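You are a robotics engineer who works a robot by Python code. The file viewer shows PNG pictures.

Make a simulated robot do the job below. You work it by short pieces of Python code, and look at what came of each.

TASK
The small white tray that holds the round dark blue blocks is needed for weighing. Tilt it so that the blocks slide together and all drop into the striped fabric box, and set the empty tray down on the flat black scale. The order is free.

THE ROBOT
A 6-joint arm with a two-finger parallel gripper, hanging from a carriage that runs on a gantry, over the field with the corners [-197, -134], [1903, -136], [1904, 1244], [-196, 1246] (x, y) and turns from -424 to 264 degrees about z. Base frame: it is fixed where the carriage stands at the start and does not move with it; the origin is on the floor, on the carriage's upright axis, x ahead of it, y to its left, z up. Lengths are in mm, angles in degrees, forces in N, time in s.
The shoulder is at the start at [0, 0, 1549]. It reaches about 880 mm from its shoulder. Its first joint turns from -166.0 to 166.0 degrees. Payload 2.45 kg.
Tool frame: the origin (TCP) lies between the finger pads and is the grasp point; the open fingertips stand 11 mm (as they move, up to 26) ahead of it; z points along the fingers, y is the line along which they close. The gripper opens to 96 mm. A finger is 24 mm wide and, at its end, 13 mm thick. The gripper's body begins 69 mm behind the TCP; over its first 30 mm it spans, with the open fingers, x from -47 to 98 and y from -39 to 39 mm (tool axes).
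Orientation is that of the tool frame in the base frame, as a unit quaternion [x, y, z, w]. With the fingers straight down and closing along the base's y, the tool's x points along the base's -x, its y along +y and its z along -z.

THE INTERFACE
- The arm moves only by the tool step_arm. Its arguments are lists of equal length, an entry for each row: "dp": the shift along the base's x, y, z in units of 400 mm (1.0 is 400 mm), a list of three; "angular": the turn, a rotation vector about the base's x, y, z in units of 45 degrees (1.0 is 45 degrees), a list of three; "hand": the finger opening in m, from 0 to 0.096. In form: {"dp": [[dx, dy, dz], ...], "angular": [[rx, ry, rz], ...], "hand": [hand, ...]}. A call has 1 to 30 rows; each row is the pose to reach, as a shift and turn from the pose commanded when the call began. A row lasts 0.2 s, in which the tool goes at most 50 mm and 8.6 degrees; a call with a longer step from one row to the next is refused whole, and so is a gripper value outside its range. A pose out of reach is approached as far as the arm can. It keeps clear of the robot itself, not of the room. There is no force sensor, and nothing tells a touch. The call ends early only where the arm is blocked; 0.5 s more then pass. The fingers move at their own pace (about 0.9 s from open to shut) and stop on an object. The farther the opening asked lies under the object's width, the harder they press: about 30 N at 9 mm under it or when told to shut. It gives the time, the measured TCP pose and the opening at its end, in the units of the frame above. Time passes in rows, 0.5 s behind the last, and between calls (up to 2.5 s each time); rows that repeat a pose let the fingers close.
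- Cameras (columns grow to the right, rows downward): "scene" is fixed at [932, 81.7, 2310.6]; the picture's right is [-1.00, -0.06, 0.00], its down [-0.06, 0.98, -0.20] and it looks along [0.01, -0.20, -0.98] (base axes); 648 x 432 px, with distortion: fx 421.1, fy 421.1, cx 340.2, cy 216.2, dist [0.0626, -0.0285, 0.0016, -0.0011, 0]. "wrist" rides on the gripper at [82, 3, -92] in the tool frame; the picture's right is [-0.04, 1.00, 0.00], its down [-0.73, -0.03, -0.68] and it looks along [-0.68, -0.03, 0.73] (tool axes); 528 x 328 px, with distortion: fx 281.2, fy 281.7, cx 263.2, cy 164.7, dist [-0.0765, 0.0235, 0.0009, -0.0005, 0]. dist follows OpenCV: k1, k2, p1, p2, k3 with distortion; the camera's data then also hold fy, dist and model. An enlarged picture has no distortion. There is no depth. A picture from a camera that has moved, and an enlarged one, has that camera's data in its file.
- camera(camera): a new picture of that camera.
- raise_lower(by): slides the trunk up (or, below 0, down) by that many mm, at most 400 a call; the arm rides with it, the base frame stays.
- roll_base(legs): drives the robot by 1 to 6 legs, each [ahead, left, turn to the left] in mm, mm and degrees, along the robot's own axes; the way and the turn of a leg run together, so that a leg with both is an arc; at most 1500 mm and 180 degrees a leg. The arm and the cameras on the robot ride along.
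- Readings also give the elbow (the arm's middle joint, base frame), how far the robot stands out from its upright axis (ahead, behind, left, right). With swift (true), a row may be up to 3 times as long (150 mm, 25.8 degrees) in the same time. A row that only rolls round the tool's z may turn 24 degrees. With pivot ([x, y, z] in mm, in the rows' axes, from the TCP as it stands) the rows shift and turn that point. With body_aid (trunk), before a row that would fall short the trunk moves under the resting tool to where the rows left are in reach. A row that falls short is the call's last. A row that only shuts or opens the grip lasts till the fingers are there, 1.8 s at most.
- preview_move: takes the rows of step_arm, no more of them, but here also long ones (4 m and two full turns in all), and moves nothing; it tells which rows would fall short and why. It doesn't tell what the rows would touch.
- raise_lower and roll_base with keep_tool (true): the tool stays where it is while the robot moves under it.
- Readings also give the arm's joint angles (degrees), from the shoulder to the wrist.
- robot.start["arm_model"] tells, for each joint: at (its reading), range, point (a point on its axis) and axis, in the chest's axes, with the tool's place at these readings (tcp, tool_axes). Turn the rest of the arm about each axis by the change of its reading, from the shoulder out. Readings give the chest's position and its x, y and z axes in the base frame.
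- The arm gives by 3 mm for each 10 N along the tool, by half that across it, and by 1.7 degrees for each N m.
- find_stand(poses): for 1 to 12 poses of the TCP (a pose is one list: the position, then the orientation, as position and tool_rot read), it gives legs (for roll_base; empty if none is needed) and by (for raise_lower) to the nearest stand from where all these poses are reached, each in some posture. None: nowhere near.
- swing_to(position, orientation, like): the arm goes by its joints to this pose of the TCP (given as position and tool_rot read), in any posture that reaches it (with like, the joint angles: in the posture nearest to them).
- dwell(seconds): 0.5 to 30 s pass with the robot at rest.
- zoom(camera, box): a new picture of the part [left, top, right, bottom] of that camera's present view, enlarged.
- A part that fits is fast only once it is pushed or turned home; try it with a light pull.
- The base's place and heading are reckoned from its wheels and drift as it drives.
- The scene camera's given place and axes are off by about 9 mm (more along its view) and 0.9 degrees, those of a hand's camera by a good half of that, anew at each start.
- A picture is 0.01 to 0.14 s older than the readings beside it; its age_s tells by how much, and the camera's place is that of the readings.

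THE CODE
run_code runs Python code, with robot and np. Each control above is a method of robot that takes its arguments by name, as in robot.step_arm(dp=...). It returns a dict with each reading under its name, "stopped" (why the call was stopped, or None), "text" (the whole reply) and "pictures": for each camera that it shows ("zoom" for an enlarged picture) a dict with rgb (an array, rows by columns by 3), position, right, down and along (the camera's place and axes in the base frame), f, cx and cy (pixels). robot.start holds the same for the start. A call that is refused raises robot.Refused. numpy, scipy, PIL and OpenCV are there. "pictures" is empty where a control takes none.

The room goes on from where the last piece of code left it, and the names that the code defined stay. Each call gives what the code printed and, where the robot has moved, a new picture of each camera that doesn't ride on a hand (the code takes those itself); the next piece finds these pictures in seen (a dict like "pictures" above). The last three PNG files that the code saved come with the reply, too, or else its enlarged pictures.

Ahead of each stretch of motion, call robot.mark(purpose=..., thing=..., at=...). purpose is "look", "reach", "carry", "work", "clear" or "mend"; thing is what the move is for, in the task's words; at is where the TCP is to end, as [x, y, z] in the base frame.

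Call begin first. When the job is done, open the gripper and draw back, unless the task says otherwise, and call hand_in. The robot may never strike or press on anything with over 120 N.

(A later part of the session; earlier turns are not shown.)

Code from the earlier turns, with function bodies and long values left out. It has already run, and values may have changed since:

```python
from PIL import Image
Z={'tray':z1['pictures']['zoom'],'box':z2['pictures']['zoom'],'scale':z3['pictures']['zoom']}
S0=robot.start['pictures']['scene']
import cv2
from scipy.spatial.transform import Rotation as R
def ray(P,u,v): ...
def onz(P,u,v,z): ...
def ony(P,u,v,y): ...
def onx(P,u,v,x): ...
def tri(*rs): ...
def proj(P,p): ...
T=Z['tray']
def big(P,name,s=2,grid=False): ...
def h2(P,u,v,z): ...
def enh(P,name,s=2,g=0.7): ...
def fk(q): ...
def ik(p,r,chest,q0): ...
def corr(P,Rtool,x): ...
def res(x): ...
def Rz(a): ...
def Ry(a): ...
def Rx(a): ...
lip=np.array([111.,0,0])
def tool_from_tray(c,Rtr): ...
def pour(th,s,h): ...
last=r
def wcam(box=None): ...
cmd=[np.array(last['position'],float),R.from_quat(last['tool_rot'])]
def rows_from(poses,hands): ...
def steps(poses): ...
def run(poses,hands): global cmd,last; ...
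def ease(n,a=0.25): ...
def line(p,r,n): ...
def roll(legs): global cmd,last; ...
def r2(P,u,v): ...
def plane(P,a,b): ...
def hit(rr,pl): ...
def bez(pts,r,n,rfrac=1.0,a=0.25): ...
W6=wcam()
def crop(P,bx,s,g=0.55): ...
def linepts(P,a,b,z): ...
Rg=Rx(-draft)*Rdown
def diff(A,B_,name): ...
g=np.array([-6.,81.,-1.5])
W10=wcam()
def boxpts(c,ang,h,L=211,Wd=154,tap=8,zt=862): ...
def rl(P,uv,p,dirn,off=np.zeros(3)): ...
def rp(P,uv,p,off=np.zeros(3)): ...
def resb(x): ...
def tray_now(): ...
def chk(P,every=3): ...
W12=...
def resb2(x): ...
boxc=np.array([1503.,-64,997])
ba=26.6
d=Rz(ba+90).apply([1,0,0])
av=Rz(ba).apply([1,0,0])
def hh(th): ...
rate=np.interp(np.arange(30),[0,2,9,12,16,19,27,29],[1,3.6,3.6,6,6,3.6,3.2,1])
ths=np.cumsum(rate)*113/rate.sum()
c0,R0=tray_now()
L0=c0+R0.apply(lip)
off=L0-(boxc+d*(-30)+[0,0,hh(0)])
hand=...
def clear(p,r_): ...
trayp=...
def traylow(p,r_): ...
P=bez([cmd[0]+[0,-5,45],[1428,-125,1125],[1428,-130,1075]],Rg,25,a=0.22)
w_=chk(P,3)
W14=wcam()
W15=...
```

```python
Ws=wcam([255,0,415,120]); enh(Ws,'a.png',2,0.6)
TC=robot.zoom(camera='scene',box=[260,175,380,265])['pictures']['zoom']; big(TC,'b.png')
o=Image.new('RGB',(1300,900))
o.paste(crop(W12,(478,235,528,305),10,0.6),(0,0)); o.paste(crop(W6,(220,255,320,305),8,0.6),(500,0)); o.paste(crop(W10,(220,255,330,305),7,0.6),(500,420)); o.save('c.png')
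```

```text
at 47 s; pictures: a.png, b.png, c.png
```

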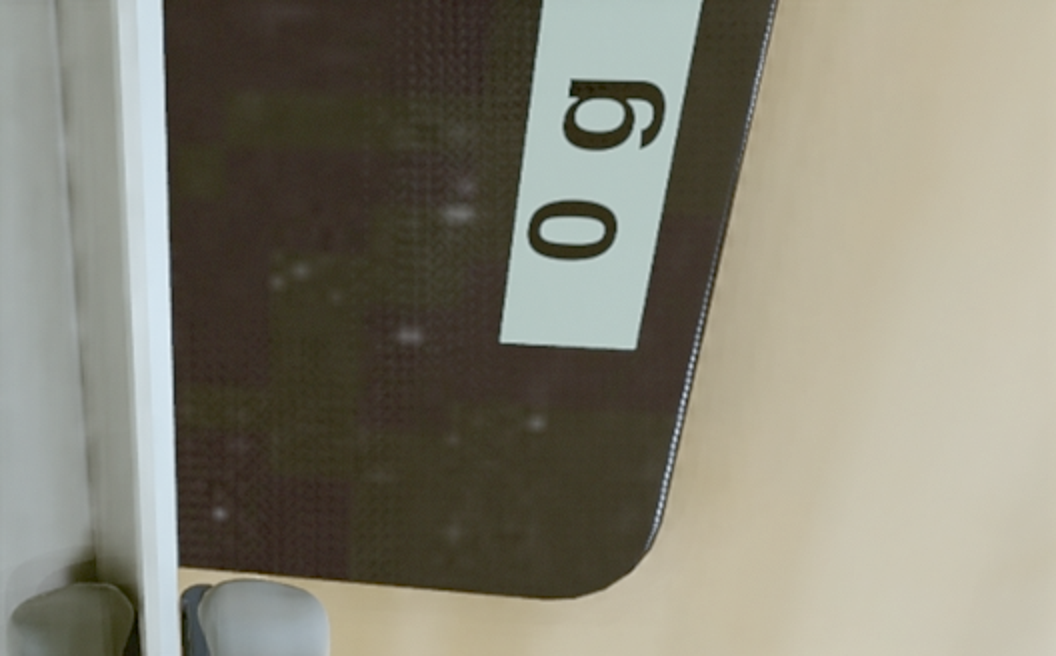

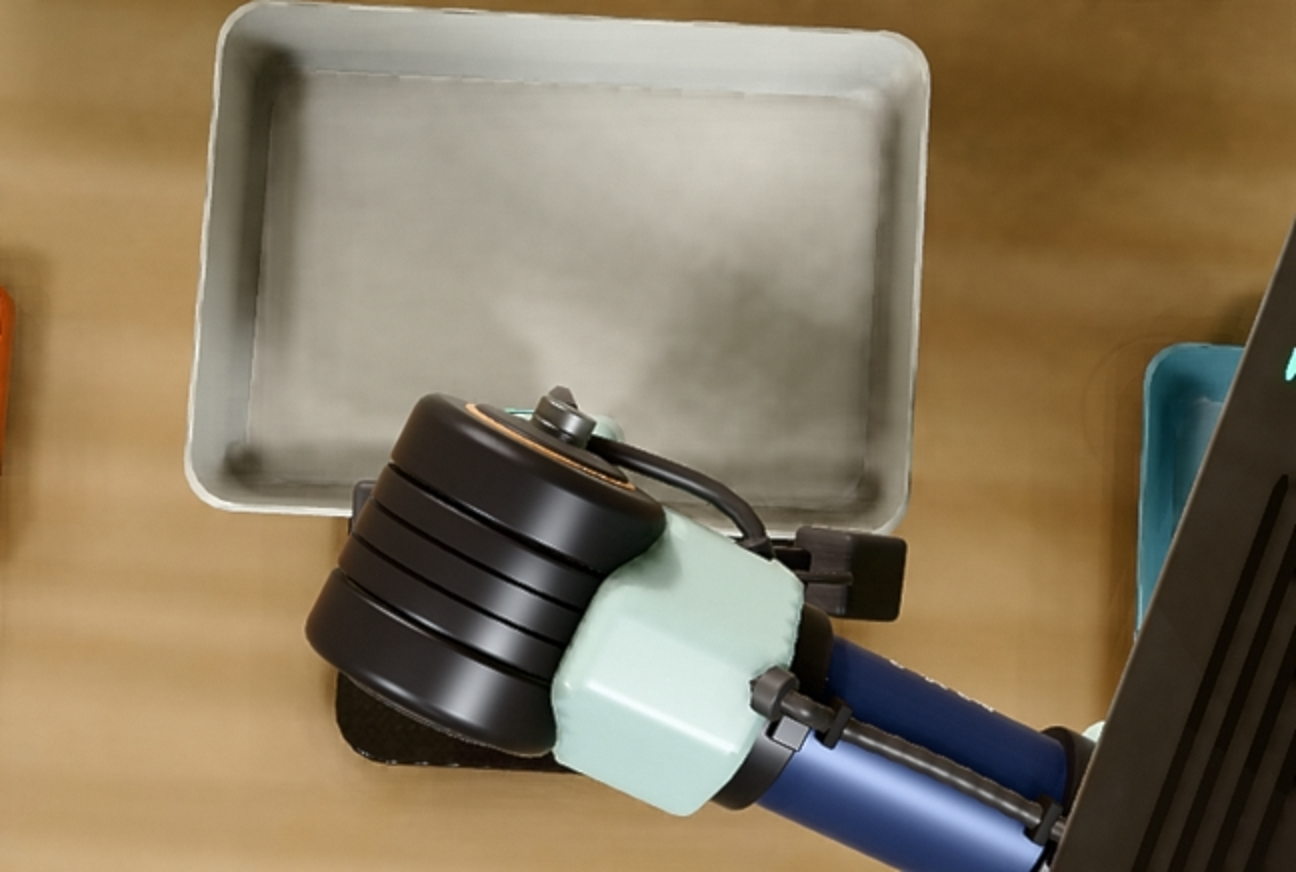

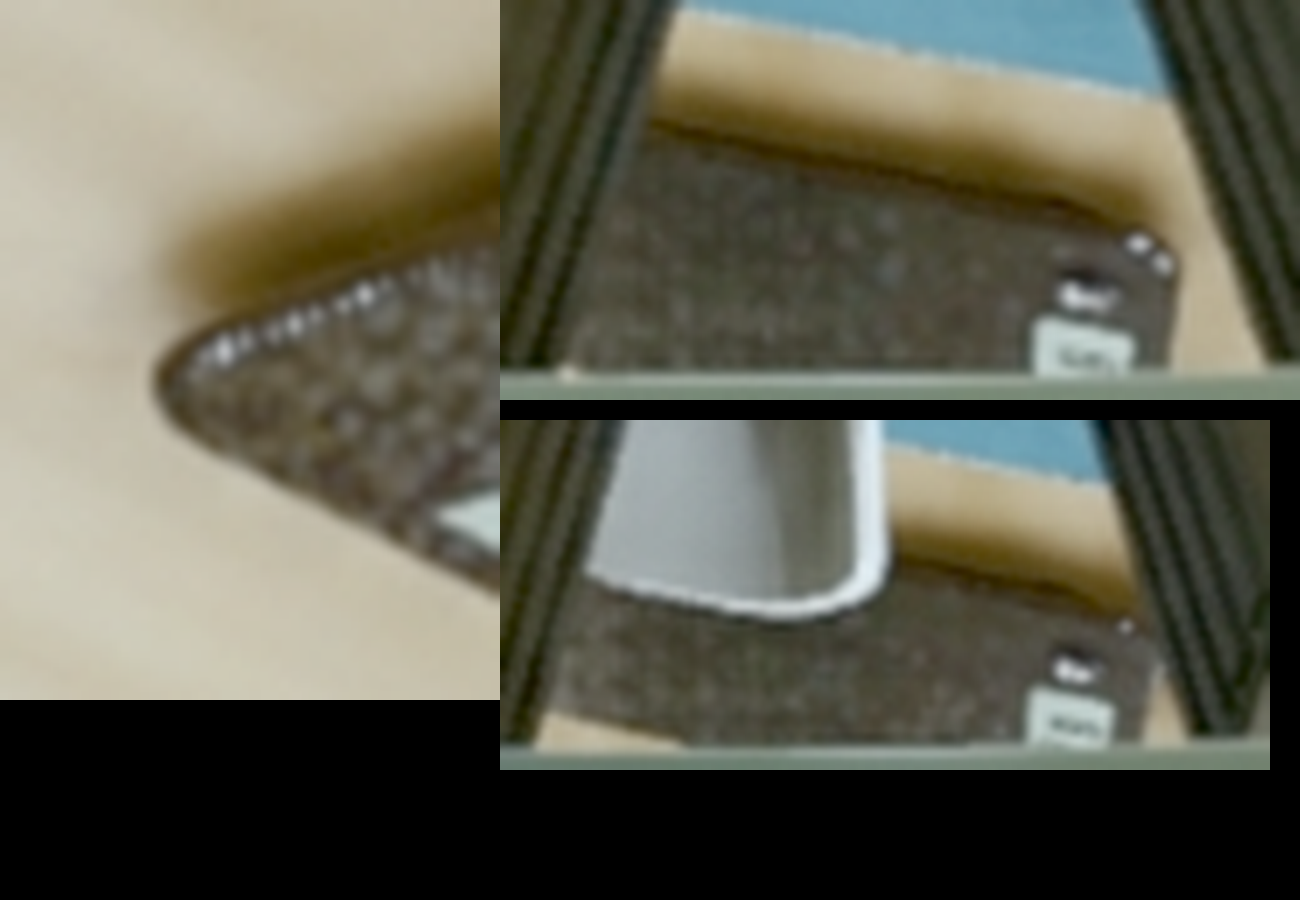

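```python
Rtr=R.from_quat(last['tool_rot'])*Rg.inv(); ctr=np.array(last['position'])-Rtr.apply(g)
tc=np.array([h2(TC,u,v,ctr[2]) for u,v in [(220,-2),(933,32),(908,540),(181,508)]]); print('tray by scene',tc.mean(0).round(1),'by arm',ctr.round(1),(tc[0]-tc[1]).round(1),(tc[3]-tc[0]).round(1))
SC=Z['scale']
def ortho(Pc,z,xs,ys,dx=0,dy=0,rot=0):
    X,Y=np.meshgrid(xs,ys); x0,y0=xs.mean(),ys.mean(); c_,s_=np.cos(np.radians(rot)),np.sin(np.radians(rot))
    X,Y=x0+c_*(X-x0)-s_*(Y-y0)+dx,y0+s_*(X-x0)+c_*(Y-y0)+dy
    q=np.dstack([X,Y,np.full_like(X,z)])-Pc['position']; w=q@Pc['along']
    u=Pc['cx']+Pc['f']*(q@Pc['right'])/w; v=Pc['cy']+Pc['f']*(q@Pc['down'])/w
    im=cv2.cvtColor(Pc['rgb'],cv2.COLOR_RGB2GRAY).astype(np.float32)
    return cv2.remap(im,u.astype(np.float32),v.astype(np.float32),cv2.INTER_LINEAR,borderValue=np.nan)
xs=np.arange(1005,1140,.5); ys=np.arange(-135,-50,.5)
from scipy.optimize import minimize
def cost(x):
    a=ortho(Ws,x[0],xs,ys,x[1],x[2],x[3]); b=ortho(SC,x[0],xs,ys)
    m=np.isfinite(a)&np.isfinite(b); a=cv2.GaussianBlur(np.nan_to_num(a),(0,0),1.5); b=cv2.GaussianBlur(np.nan_to_num(b),(0,0),1.0)
    m=cv2.erode(m.astype(np.uint8),np.ones((9,9)))>0
    return -np.corrcoef(a[m],b[m])[0,1]
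for z in (875,885): print(z,'display corner wrist',h2(Ws,500,343,z).round(1),h2(Ws,637,350,z).round(1),'scene',onz(SC,246,333,z).round(1),onz(SC,245,369,z).round(1))
for z0 in (872,890):
    d0=h2(Ws,500,343,z0)-onz(SC,246,333,z0)
    r_=minimize(cost,[z0,d0[0],d0[1],0],method='Nelder-Mead',options=dict(initial_simplex=np.array([z0,d0[0],d0[1],0])+np.vstack([np.zeros(4),np.diag([4,1.5,1.5,.5])]),xatol=.05,fatol=1e-6)); print(r_.x.round(2),r_.fun)
zsx=r_.x
print('scale corners',[(onz(SC,u,v,zsx[0])+[zsx[1],zsx[2],0]).round() for u,v in [(187,74),(427,85),(411,393),(166,383),(369,356),(246,333)]])
```

```text
tray by scene [1038.2 -205.4 1072. ] by arm [1030.4 -210.3 1072. ] [225.3   3.    0. ] [ -3.2 163.5   0. ]
875 display corner wrist [1058.3 -111.   875. ] [1058.2  -85.7  875. ] scene [1068.  -104.5  875. ] [1066.6  -79.   875. ]
885 display corner wrist [1054.4 -110.9  885. ] [1054.3  -86.5  885. ] scene [1067.  -103.2  885. ] [1065.7  -77.9  885. ]
[871.12  -8.33  -5.63  -0.98] -0.990261762533791
[871.12  -8.33  -5.65  -1.02] -0.9902615431858114
scale corners [array([1118., -297.,  871.]), array([ 943., -300.,  871.]), array([940., -75., 871.]), array([1114.,  -72.,  871.]), array([ 972., -100.,  871.]), array([1060., -111.,  871.])]
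at 47 s; pictures: none, as the robot has not moved
```

```python
err=np.array(last['position'])-cmd[0]; print('measured minus commanded',err.round(1))
tgt=np.array([1023.,-115,928])-err
P=line(tgt,cmd[1],9); print(steps(P)); chk(P,4)
run(P,0.0)
W16=wcam(); enh(W16,'a.png',2,0.7)
Ws2=wcam([265,0,455,200]); enh(Ws2,'b.png',2,0.6)
```

```text
measured minus commanded [ 3.2 -0.2 -2.8]
(np.float64(21.1755443641602), np.float64(3.1060104325630643e-18))
0 [1021. -129. 1069.] [  20.   11.    0.  100.  -13. -106.  -24.] 0.0
4 [1020. -121.  992.] [ 19.   9.   0.  88. -13. -93. -20.] 0.0
8 [1020. -115.  931.] [ 18.  10.   0.  76. -13. -82. -17.] 0.0
largest joint step 4.2 worst 0.0
time: 49.1
position: [1022.0, -115.8, 929.2]
tool_rot: [0.001, 0.993, -0.116, -0.001]
width: 2.8
joint angles: [18.2, 10.4, 0.0, 74.6, -12.8, -81.1, -16.3]
elbow: [736.8, 28.5, 1205.7]
joints allow a turn about the tool's z of: [180.0, -150.0]
trunk travel left (down, up): [-583.0, 19.0]
robot x, y, heading: [643.1, 57.6, 0.3]
stands out: [426.0, 94.0, 104.0, 195.0]
chest position: [642.4, 59.1, 1548.6]
chest axes: [[1.0, 0.0051, -0.0001], [-0.0051, 1.0, 0.0], [0.0001, 0.0, 1.0]]
at 49 s; pictures: scene, a.png, b.png
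```

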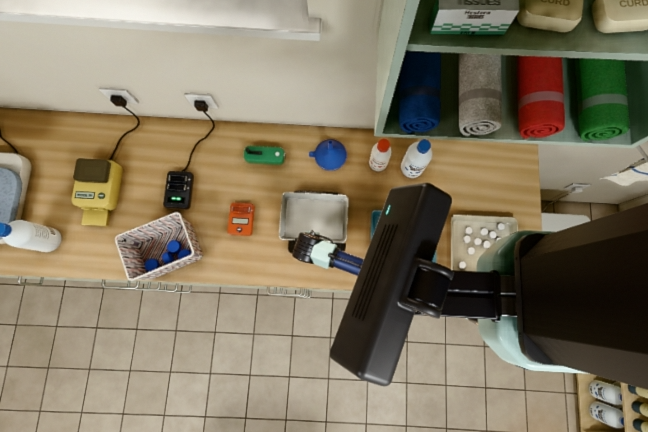

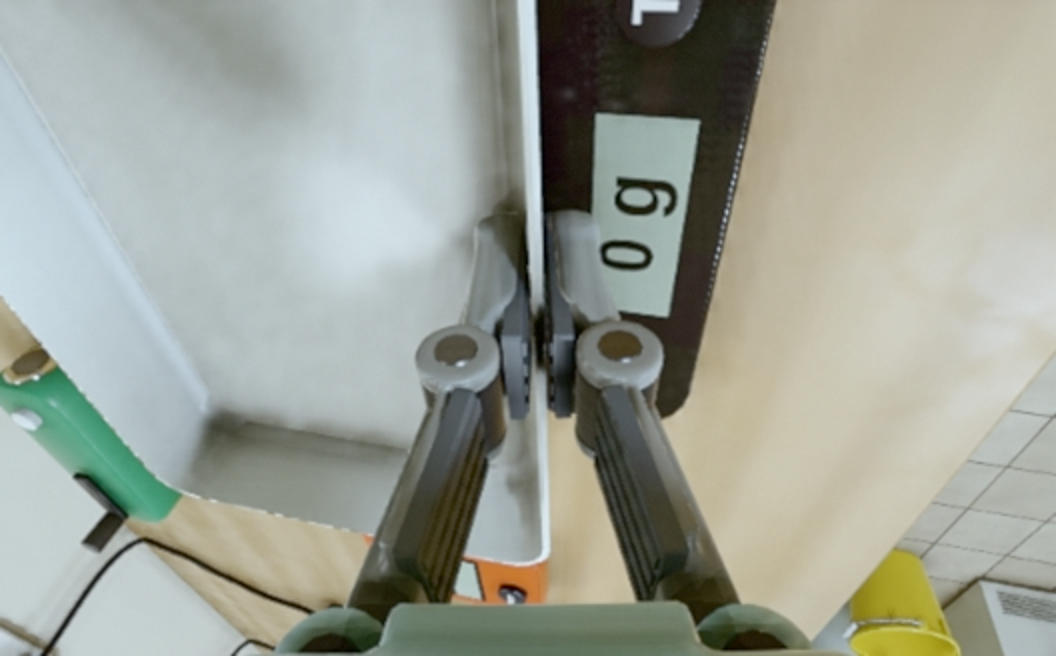

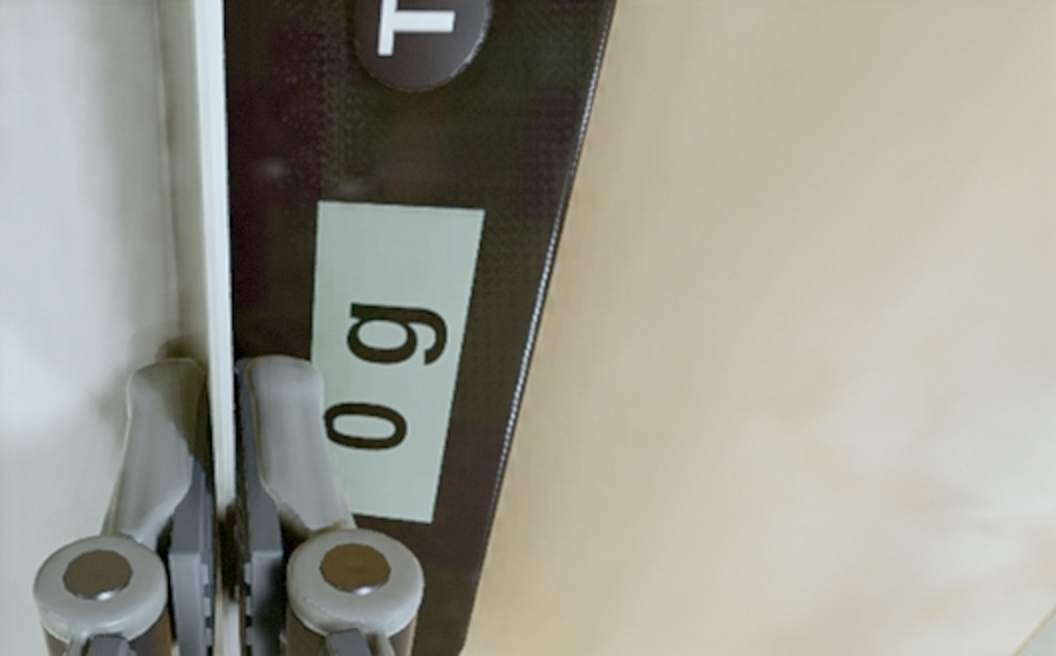

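```python
print('display corner',tri(r2(Ws,637,350),r2(Ws2,432,523)),'g',tri(r2(Ws,642,147),r2(Ws2,426,363)))
for z in (872,876,880,884):
    a,b,c=h2(Ws2,318,201,z),h2(Ws2,485,210,z),h2(Ws2,432,523,z)
    print(z,'wrist w,l',np.linalg.norm(a-b).round(2),np.linalg.norm(b-c).round(2),'high wrist w',np.linalg.norm(h2(Ws,500,343,z)-h2(Ws,637,350,z)).round(2),'scene',np.linalg.norm(onz(SC,246.3,333,z)-onz(SC,245,369,z)).round(2),np.linalg.norm(onz(SC,245,369,z)-onz(SC,333,373,z)).round(2),c.round(1))
big(robot.zoom(camera='scene',box=[260,175,380,265])['pictures']['zoom'],'a.png')
# table height seen the same way at the grasp: tray floor line in the tool frame
```

```text
display corner (array([1054.4,  -86.3,  884.7]), [0.2, 0.2]) g (array([1020.6,  -91.7,  884.7]), [0.3, 0.3])
872 wrist w,l 26.48 65.12 high wrist w 25.51 scene 25.63 62.3 [1065.   -85.5  872. ]
876 wrist w,l 25.75 63.31 high wrist w 25.16 scene 25.56 62.13 [1061.7  -85.7  876. ]
880 wrist w,l 25.01 61.51 high wrist w 24.8 scene 25.49 61.95 [1058.4  -85.9  880. ]
884 wrist w,l 24.28 59.7 high wrist w 24.45 scene 25.42 61.78 [1055.   -86.1  884. ]
at 49 s; pictures: a.png
```

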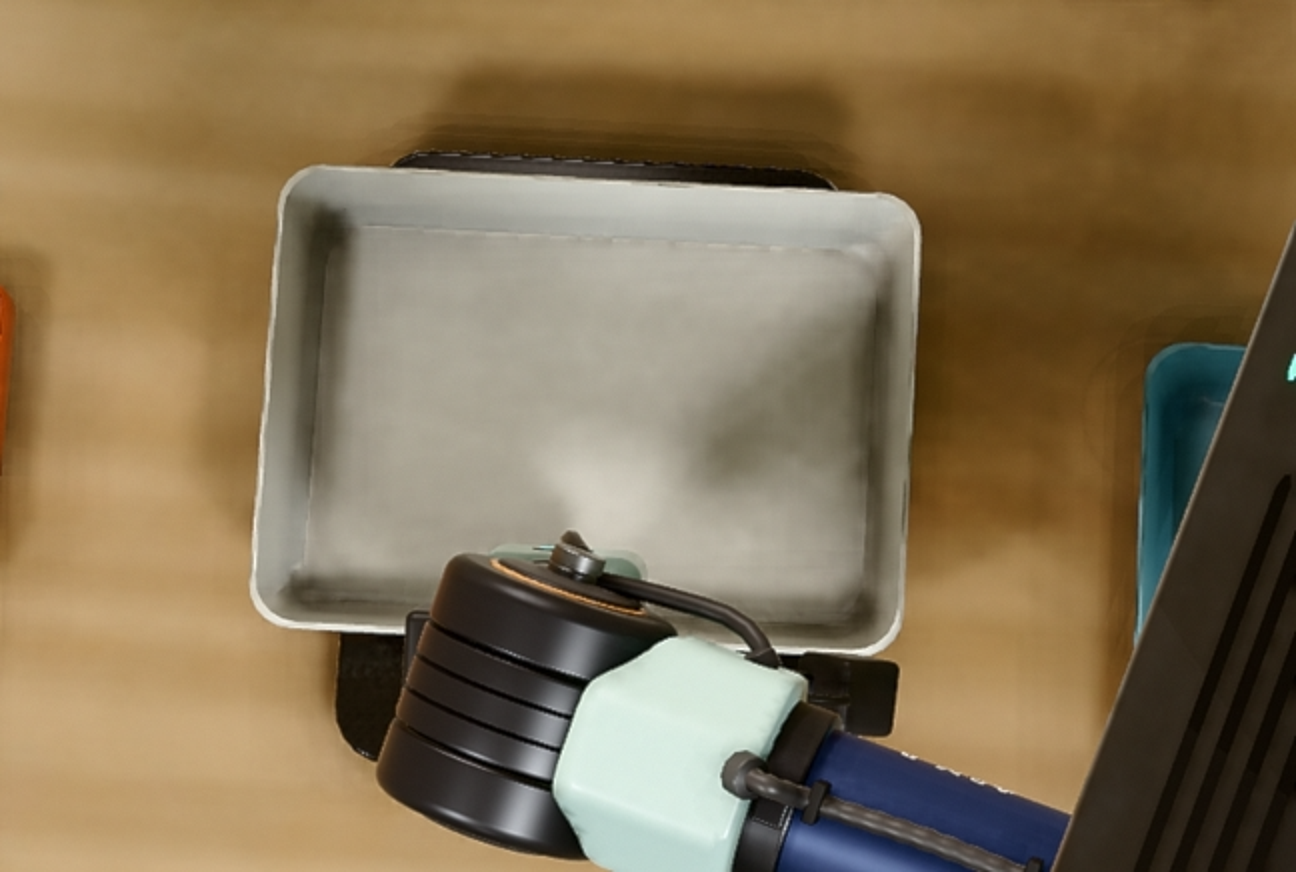

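```python
P=line(cmd[0]+[-0.5,0,-13.5],cmd[1],4)
run(P,0.0)
W17=wcam(); enh(W17,'a.png',2,0.7); diff(W16,W17,'b.png')
```

```text
time: 50.3
position: [1022.9, -115.4, 915.1]
tool_rot: [0.001, 0.993, -0.116, -0.001]
width: 2.8
joint angles: [18.2, 11.0, 0.0, 71.2, -13.0, -78.4, -15.7]
elbow: [739.8, 27.5, 1210.0]
joints allow a turn about the tool's z of: [180.0, -150.0]
trunk travel left (down, up): [-583.0, 19.0]
robot x, y, heading: [643.1, 57.6, 0.3]
stands out: [426.0, 94.0, 104.0, 195.0]
chest position: [642.4, 59.1, 1548.6]
chest axes: [[1.0, 0.0051, -0.0001], [-0.0051, 1.0, 0.0], [0.0001, 0.0, 1.0]]
at 50 s; pictures: scene, a.png, b.png
```

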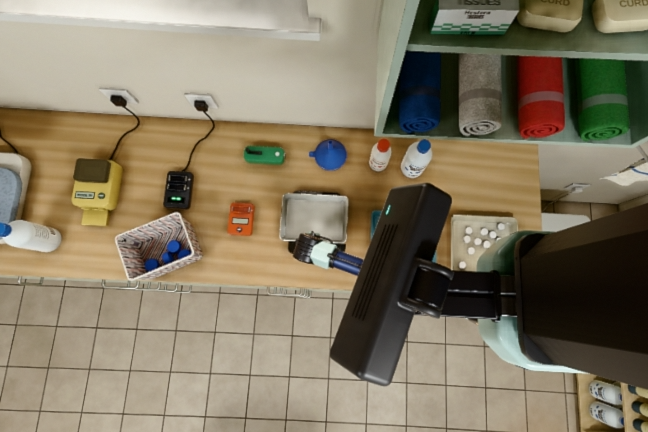

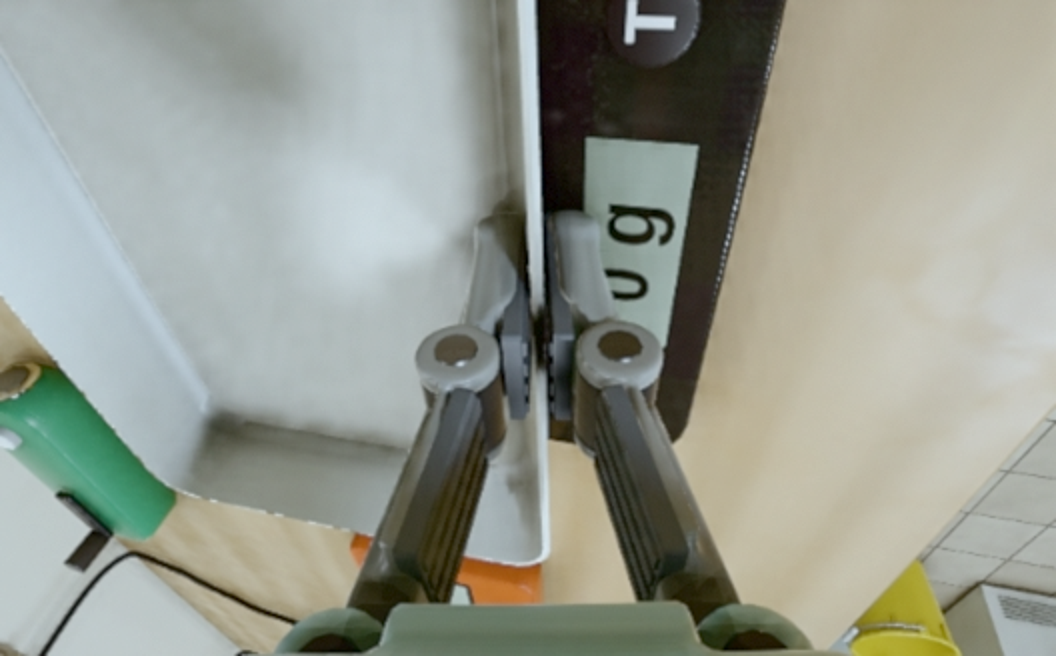

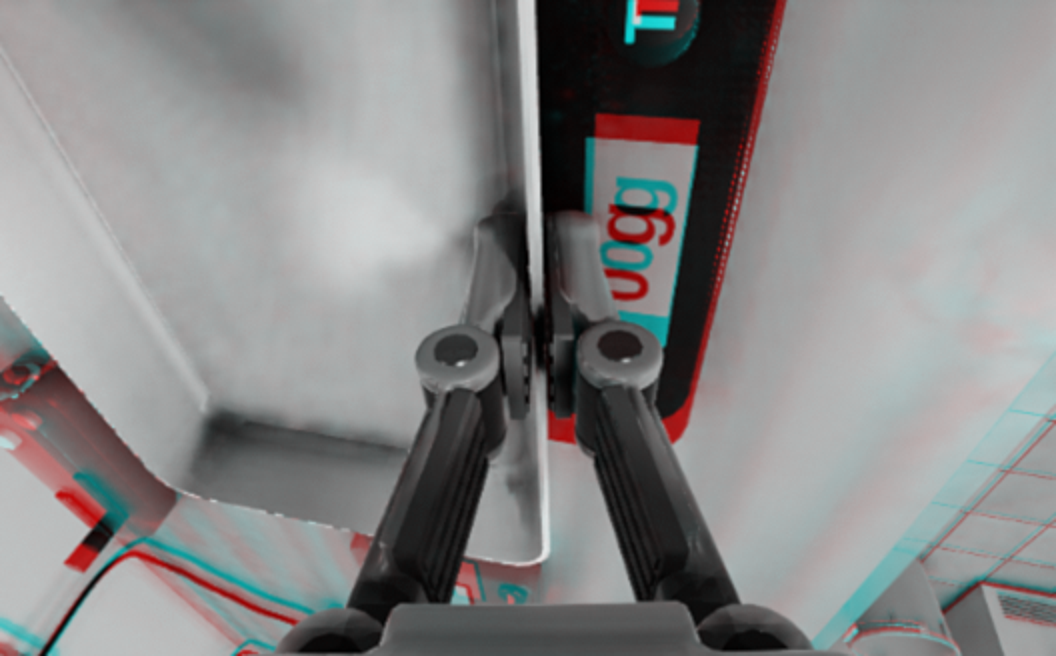

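```python
Ws3=wcam([265,0,455,200]); enh(Ws3,'b.png',2,0.6)
Wf=wcam([0,0,290,290]); enh(Wf,'a.png',2,1.0)
# counter edge against scale edge, by the same two views
print('counter edge',hit(r2(W16,1000,419),plane(W15,(1033,0),(745,583))),hit(r2(W16,830,623),plane(W15,(1033,0),(745,583))))
for z in (876,880,884): print(z,h2(W17,585,137,z).round(1),h2(W17,698,146,z).round(1),h2(W16,595,113,z).round(1),h2(W16,700,120,z).round(1))
# tray floor width in the scene picture
for zf in (866,): print('floor',h2(T,620,341,zf)-h2(T,620,259,899), h2(T,937,570,zf),h2(T,278,570,zf))
for z in (880,884,888,892): print('floor z',z,'front',h2(Ws2,165,100,z+14.1).round(1),'back',h2(W17,100,207,z).round(1),'far',h2(W17,330,437,z).round(1))
for z in (912,916,920): print('rim z',z,'front',h2(W17,538,100,z).round(1),'back',h2(W17,80,392,z).round(1),'far',h2(W17,330,528,z).round(1))
```

```text
counter edge [1098.7   33.6  863.4] [1278.9   33.6  864.6]
876 [ 998.8 -112.9  876. ] [999.  -86.7 876. ] [ 998.3 -111.8  876. ] [998.3 -85.9 876. ]
880 [ 997.1 -112.2  880. ] [997.2 -86.9 880. ] [ 996.7 -111.3  880. ] [996.8 -86.1 880. ]
884 [ 995.4 -111.6  884. ] [995.5 -87.1 884. ] [ 995.2 -110.7  884. ] [995.2 -86.3 884. ]
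floor [-10.7117857   12.77641749 -33.        ] [ 367.05972622 -389.25724885  866.        ] [ 559.82710181 -377.14651293  866.        ]
floor z 880 front [ 979.  -130.4  894.1] back [1029.9 -276.4  880. ] far [1139.6 -221.1  880. ]
floor z 884 front [ 977.9 -129.2  898.1] back [1027.1 -270.4  884. ] far [1133.3 -216.9  884. ]
floor z 888 front [ 976.8 -127.9  902.1] back [1024.3 -264.5  888. ] far [1126.9 -212.8  888. ]
floor z 892 front [ 975.7 -126.7  906.1] back [1021.5 -258.6  892. ] far [1120.6 -208.7  892. ]
rim z 912 front [ 977.4 -115.4  912. ] back [1093.7 -298.9  912. ] far [1157.5 -209.5  912. ]
rim z 916 front [ 975.9 -114.4  916. ] back [1087.1 -289.9  916. ] far [1148.1 -204.4  916. ]
rim z 920 front [ 974.5 -113.5  920. ] back [1080.6 -280.9  920. ] far [1138.8 -199.4  920. ]
at 50 s; pictures: b.png, a.png
```

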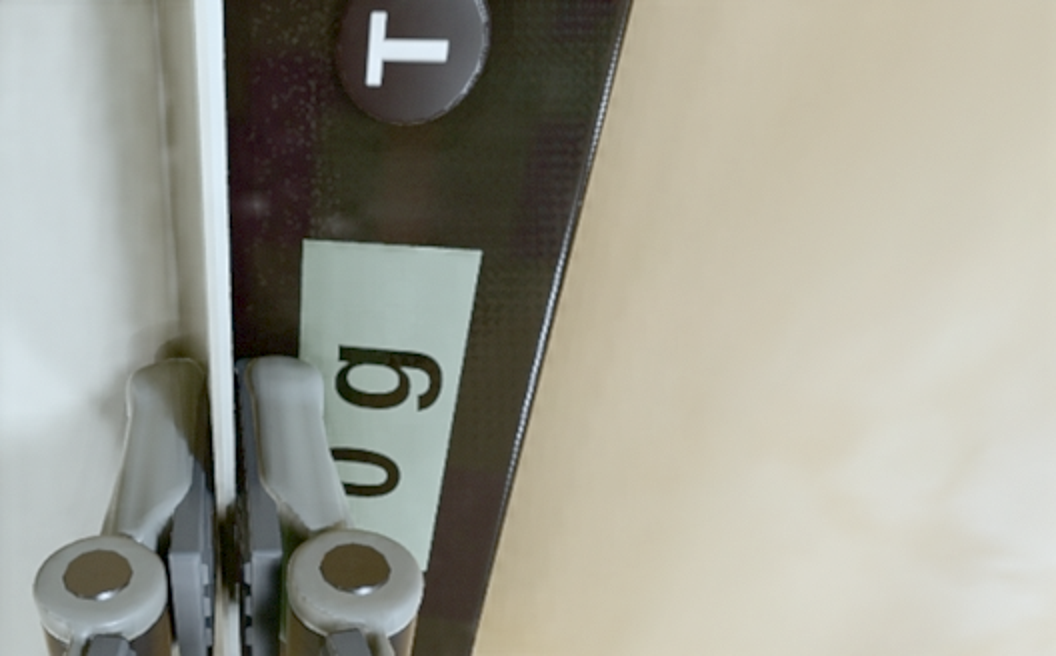

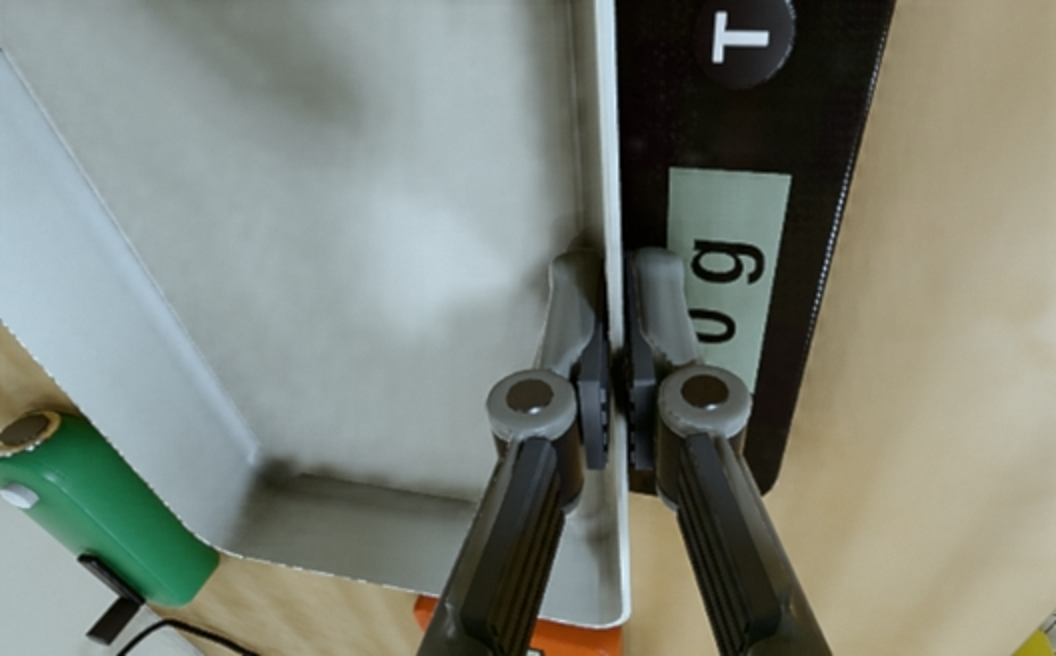

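```python
P=[(cmd[0]+[0,0,-2],cmd[1]),(cmd[0]+[0,0,-4],cmd[1])]
run(P,0.0)
W18=wcam(); enh(W18,'a.png',2,0.7); diff(W17,W18,'b.png')
```

```text
time: 50.8
position: [1022.4, -114.5, 914.1]
tool_rot: [0.001, 0.993, -0.117, -0.001]
width: 2.8
joint angles: [18.1, 11.1, 0.0, 70.8, -13.0, -78.0, -15.5]
elbow: [741.0, 25.9, 1210.2]
joints allow a turn about the tool's z of: [180.0, -150.0]
trunk travel left (down, up): [-583.0, 19.0]
robot x, y, heading: [643.1, 57.6, 0.3]
stands out: [426.0, 94.0, 104.0, 195.0]
chest position: [642.4, 59.0, 1548.8]
chest axes: [[1.0, 0.0051, 0.0001], [-0.0051, 1.0, 0.0], [-0.0001, 0.0, 1.0]]
at 51 s; pictures: scene, a.png, b.png
```

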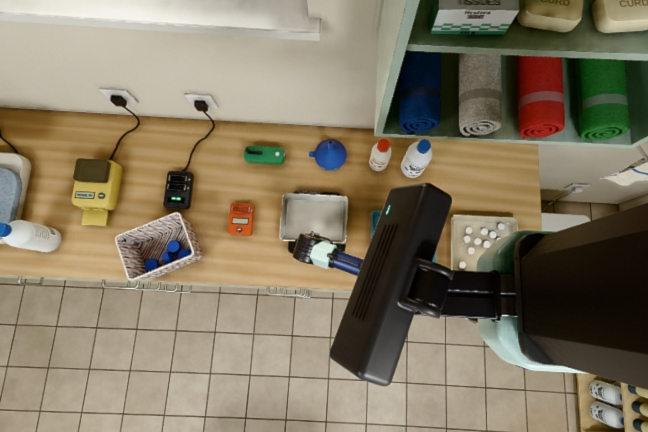

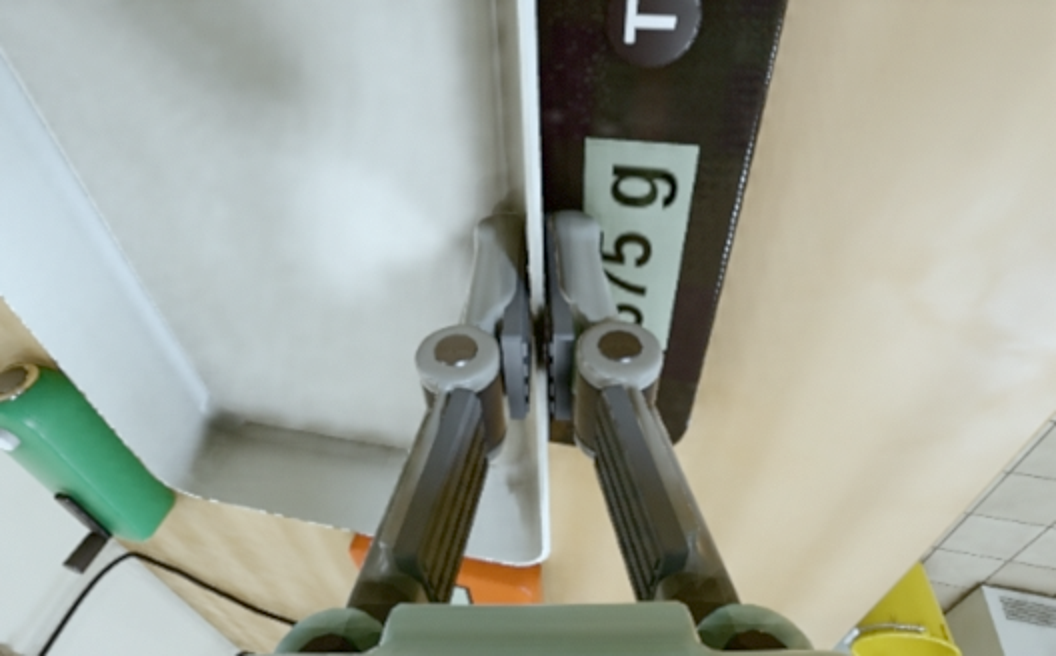

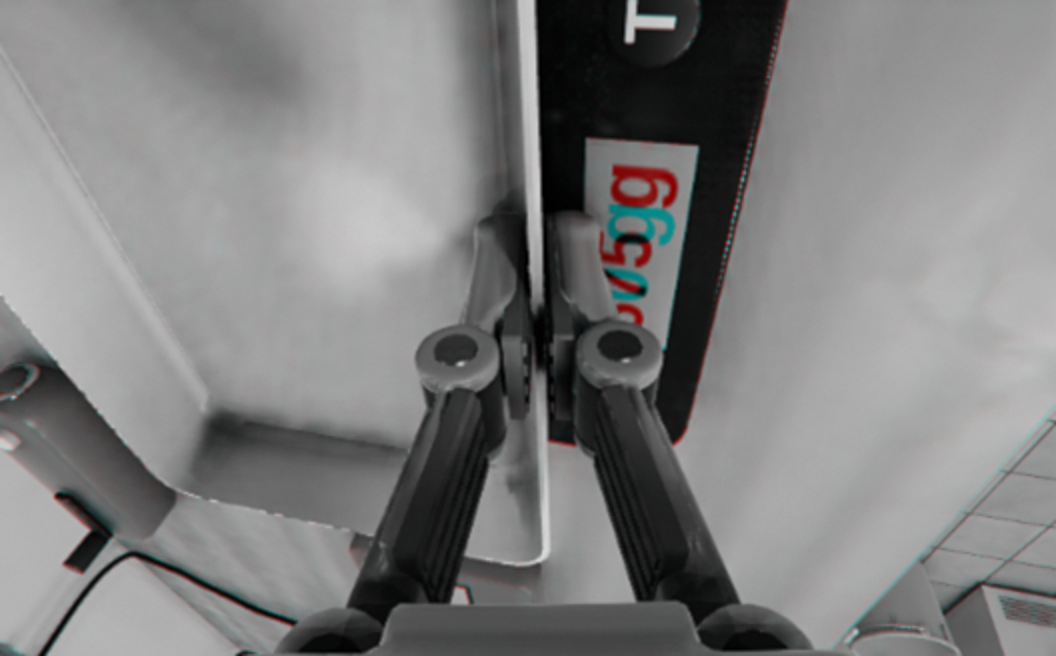

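```python
fin=[1000,20,1065]
robot.mark(purpose='clear',thing='empty white tray on the flat black scale',at=fin)
run([(cmd[0]+[0,0,2],cmd[1])]*2,0.022)
if last['width']>17:
    back=-cmd[1].apply([0,0,1]); c0=cmd[0].copy()
    P=bez([c0+back*70,c0+back*130,fin],cmd[1],11,a=0.35)
    hands=[0.022 if p[2]-c0[2]<55 else 0.096 for p,_ in P]
    if chk(P,5)<1: run(P,hands)
    W19=wcam(); enh(W19,'a.png',2,0.7)
    big(robot.zoom(camera='scene',box=[260,175,380,265])['pictures']['zoom'],'b.png')
    S9=robot.camera(camera='scene')['pictures']['scene']; diff(S0,S9,'c.png')
```

```text
time: 51.5
position: [1023.7, -115.1, 913.8]
tool_rot: [0.001, 0.993, -0.117, 0.0]
width: 21.9
joint angles: [18.1, 11.1, 0.0, 70.7, -13.1, -78.0, -15.5]
elbow: [741.0, 25.9, 1210.2]
joints allow a turn about the tool's z of: [180.0, -150.0]
trunk travel left (down, up): [-583.0, 19.0]
robot x, y, heading: [643.1, 57.6, 0.3]
stands out: [427.0, 94.0, 104.0, 204.0]
chest position: [642.5, 59.0, 1548.6]
chest axes: [[1.0, 0.0051, 0.0001], [-0.0051, 1.0, -0.0001], [-0.0001, 0.0001, 1.0]]
0 [1019. -114.  919.] [ 18.  10.   0.  73. -13. -79. -16.] 0.0
5 [1014.  -63. 1026.] [  11.    6.    0.   98.  -14. -102.  -14.] 0.0
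10 [1000.   20. 1065.] [  -2.    4.    0.  108.  -15. -112.   -4.] 0.0
largest joint step 6.1 worst 0.0
time: 54.1
position: [1002.4, 19.3, 1062.3]
tool_rot: [-0.001, 0.993, -0.115, 0.0]
width: 95.9
joint angles: [-1.4, 4.6, 0.0, 107.3, -14.1, -111.6, -3.7]
elbow: [706.5, 61.1, 1199.3]
joints allow a turn about the tool's z of: [170.0, -160.0]
trunk travel left (down, up): [-583.0, 19.0]
robot x, y, heading: [643.1, 57.6, 0.3]
stands out: [407.0, 94.0, 104.0, 129.0]
chest position: [642.4, 59.1, 1548.6]
chest axes: [[1.0, 0.0051, 0.0], [-0.0051, 1.0, 0.0], [0.0, 0.0, 1.0]]
at 54 s; pictures: scene, a.png, b.png, c.png
```

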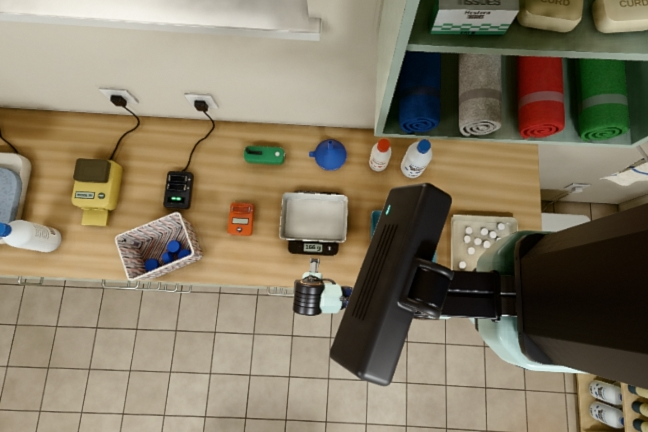

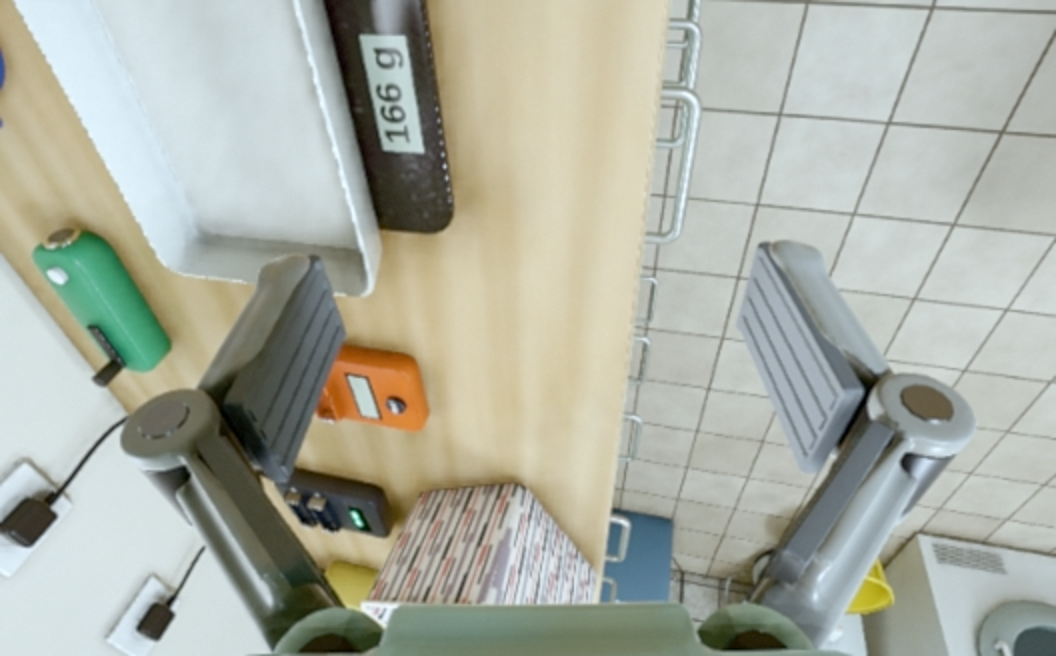

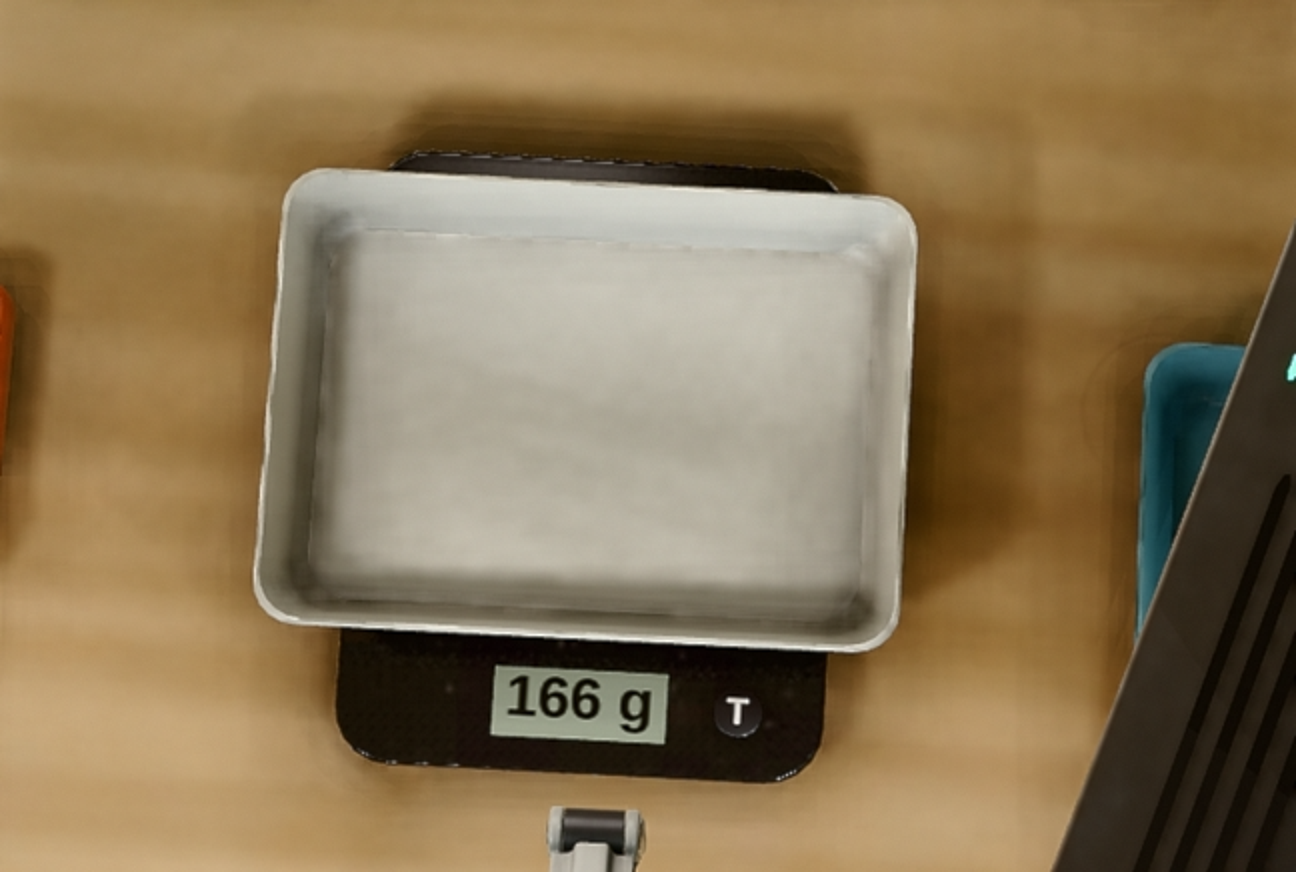

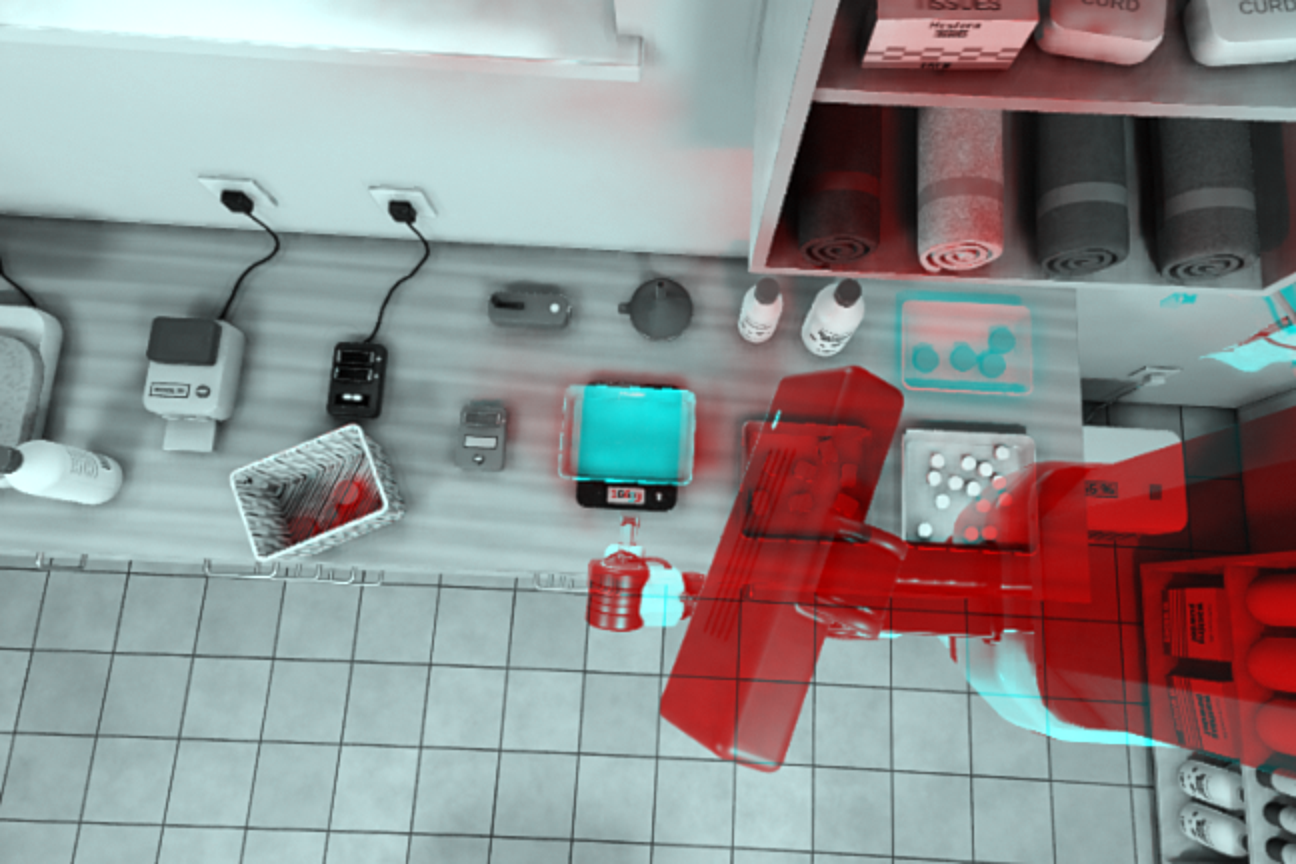

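Request:
hand_in()

```text
Handed in.
```

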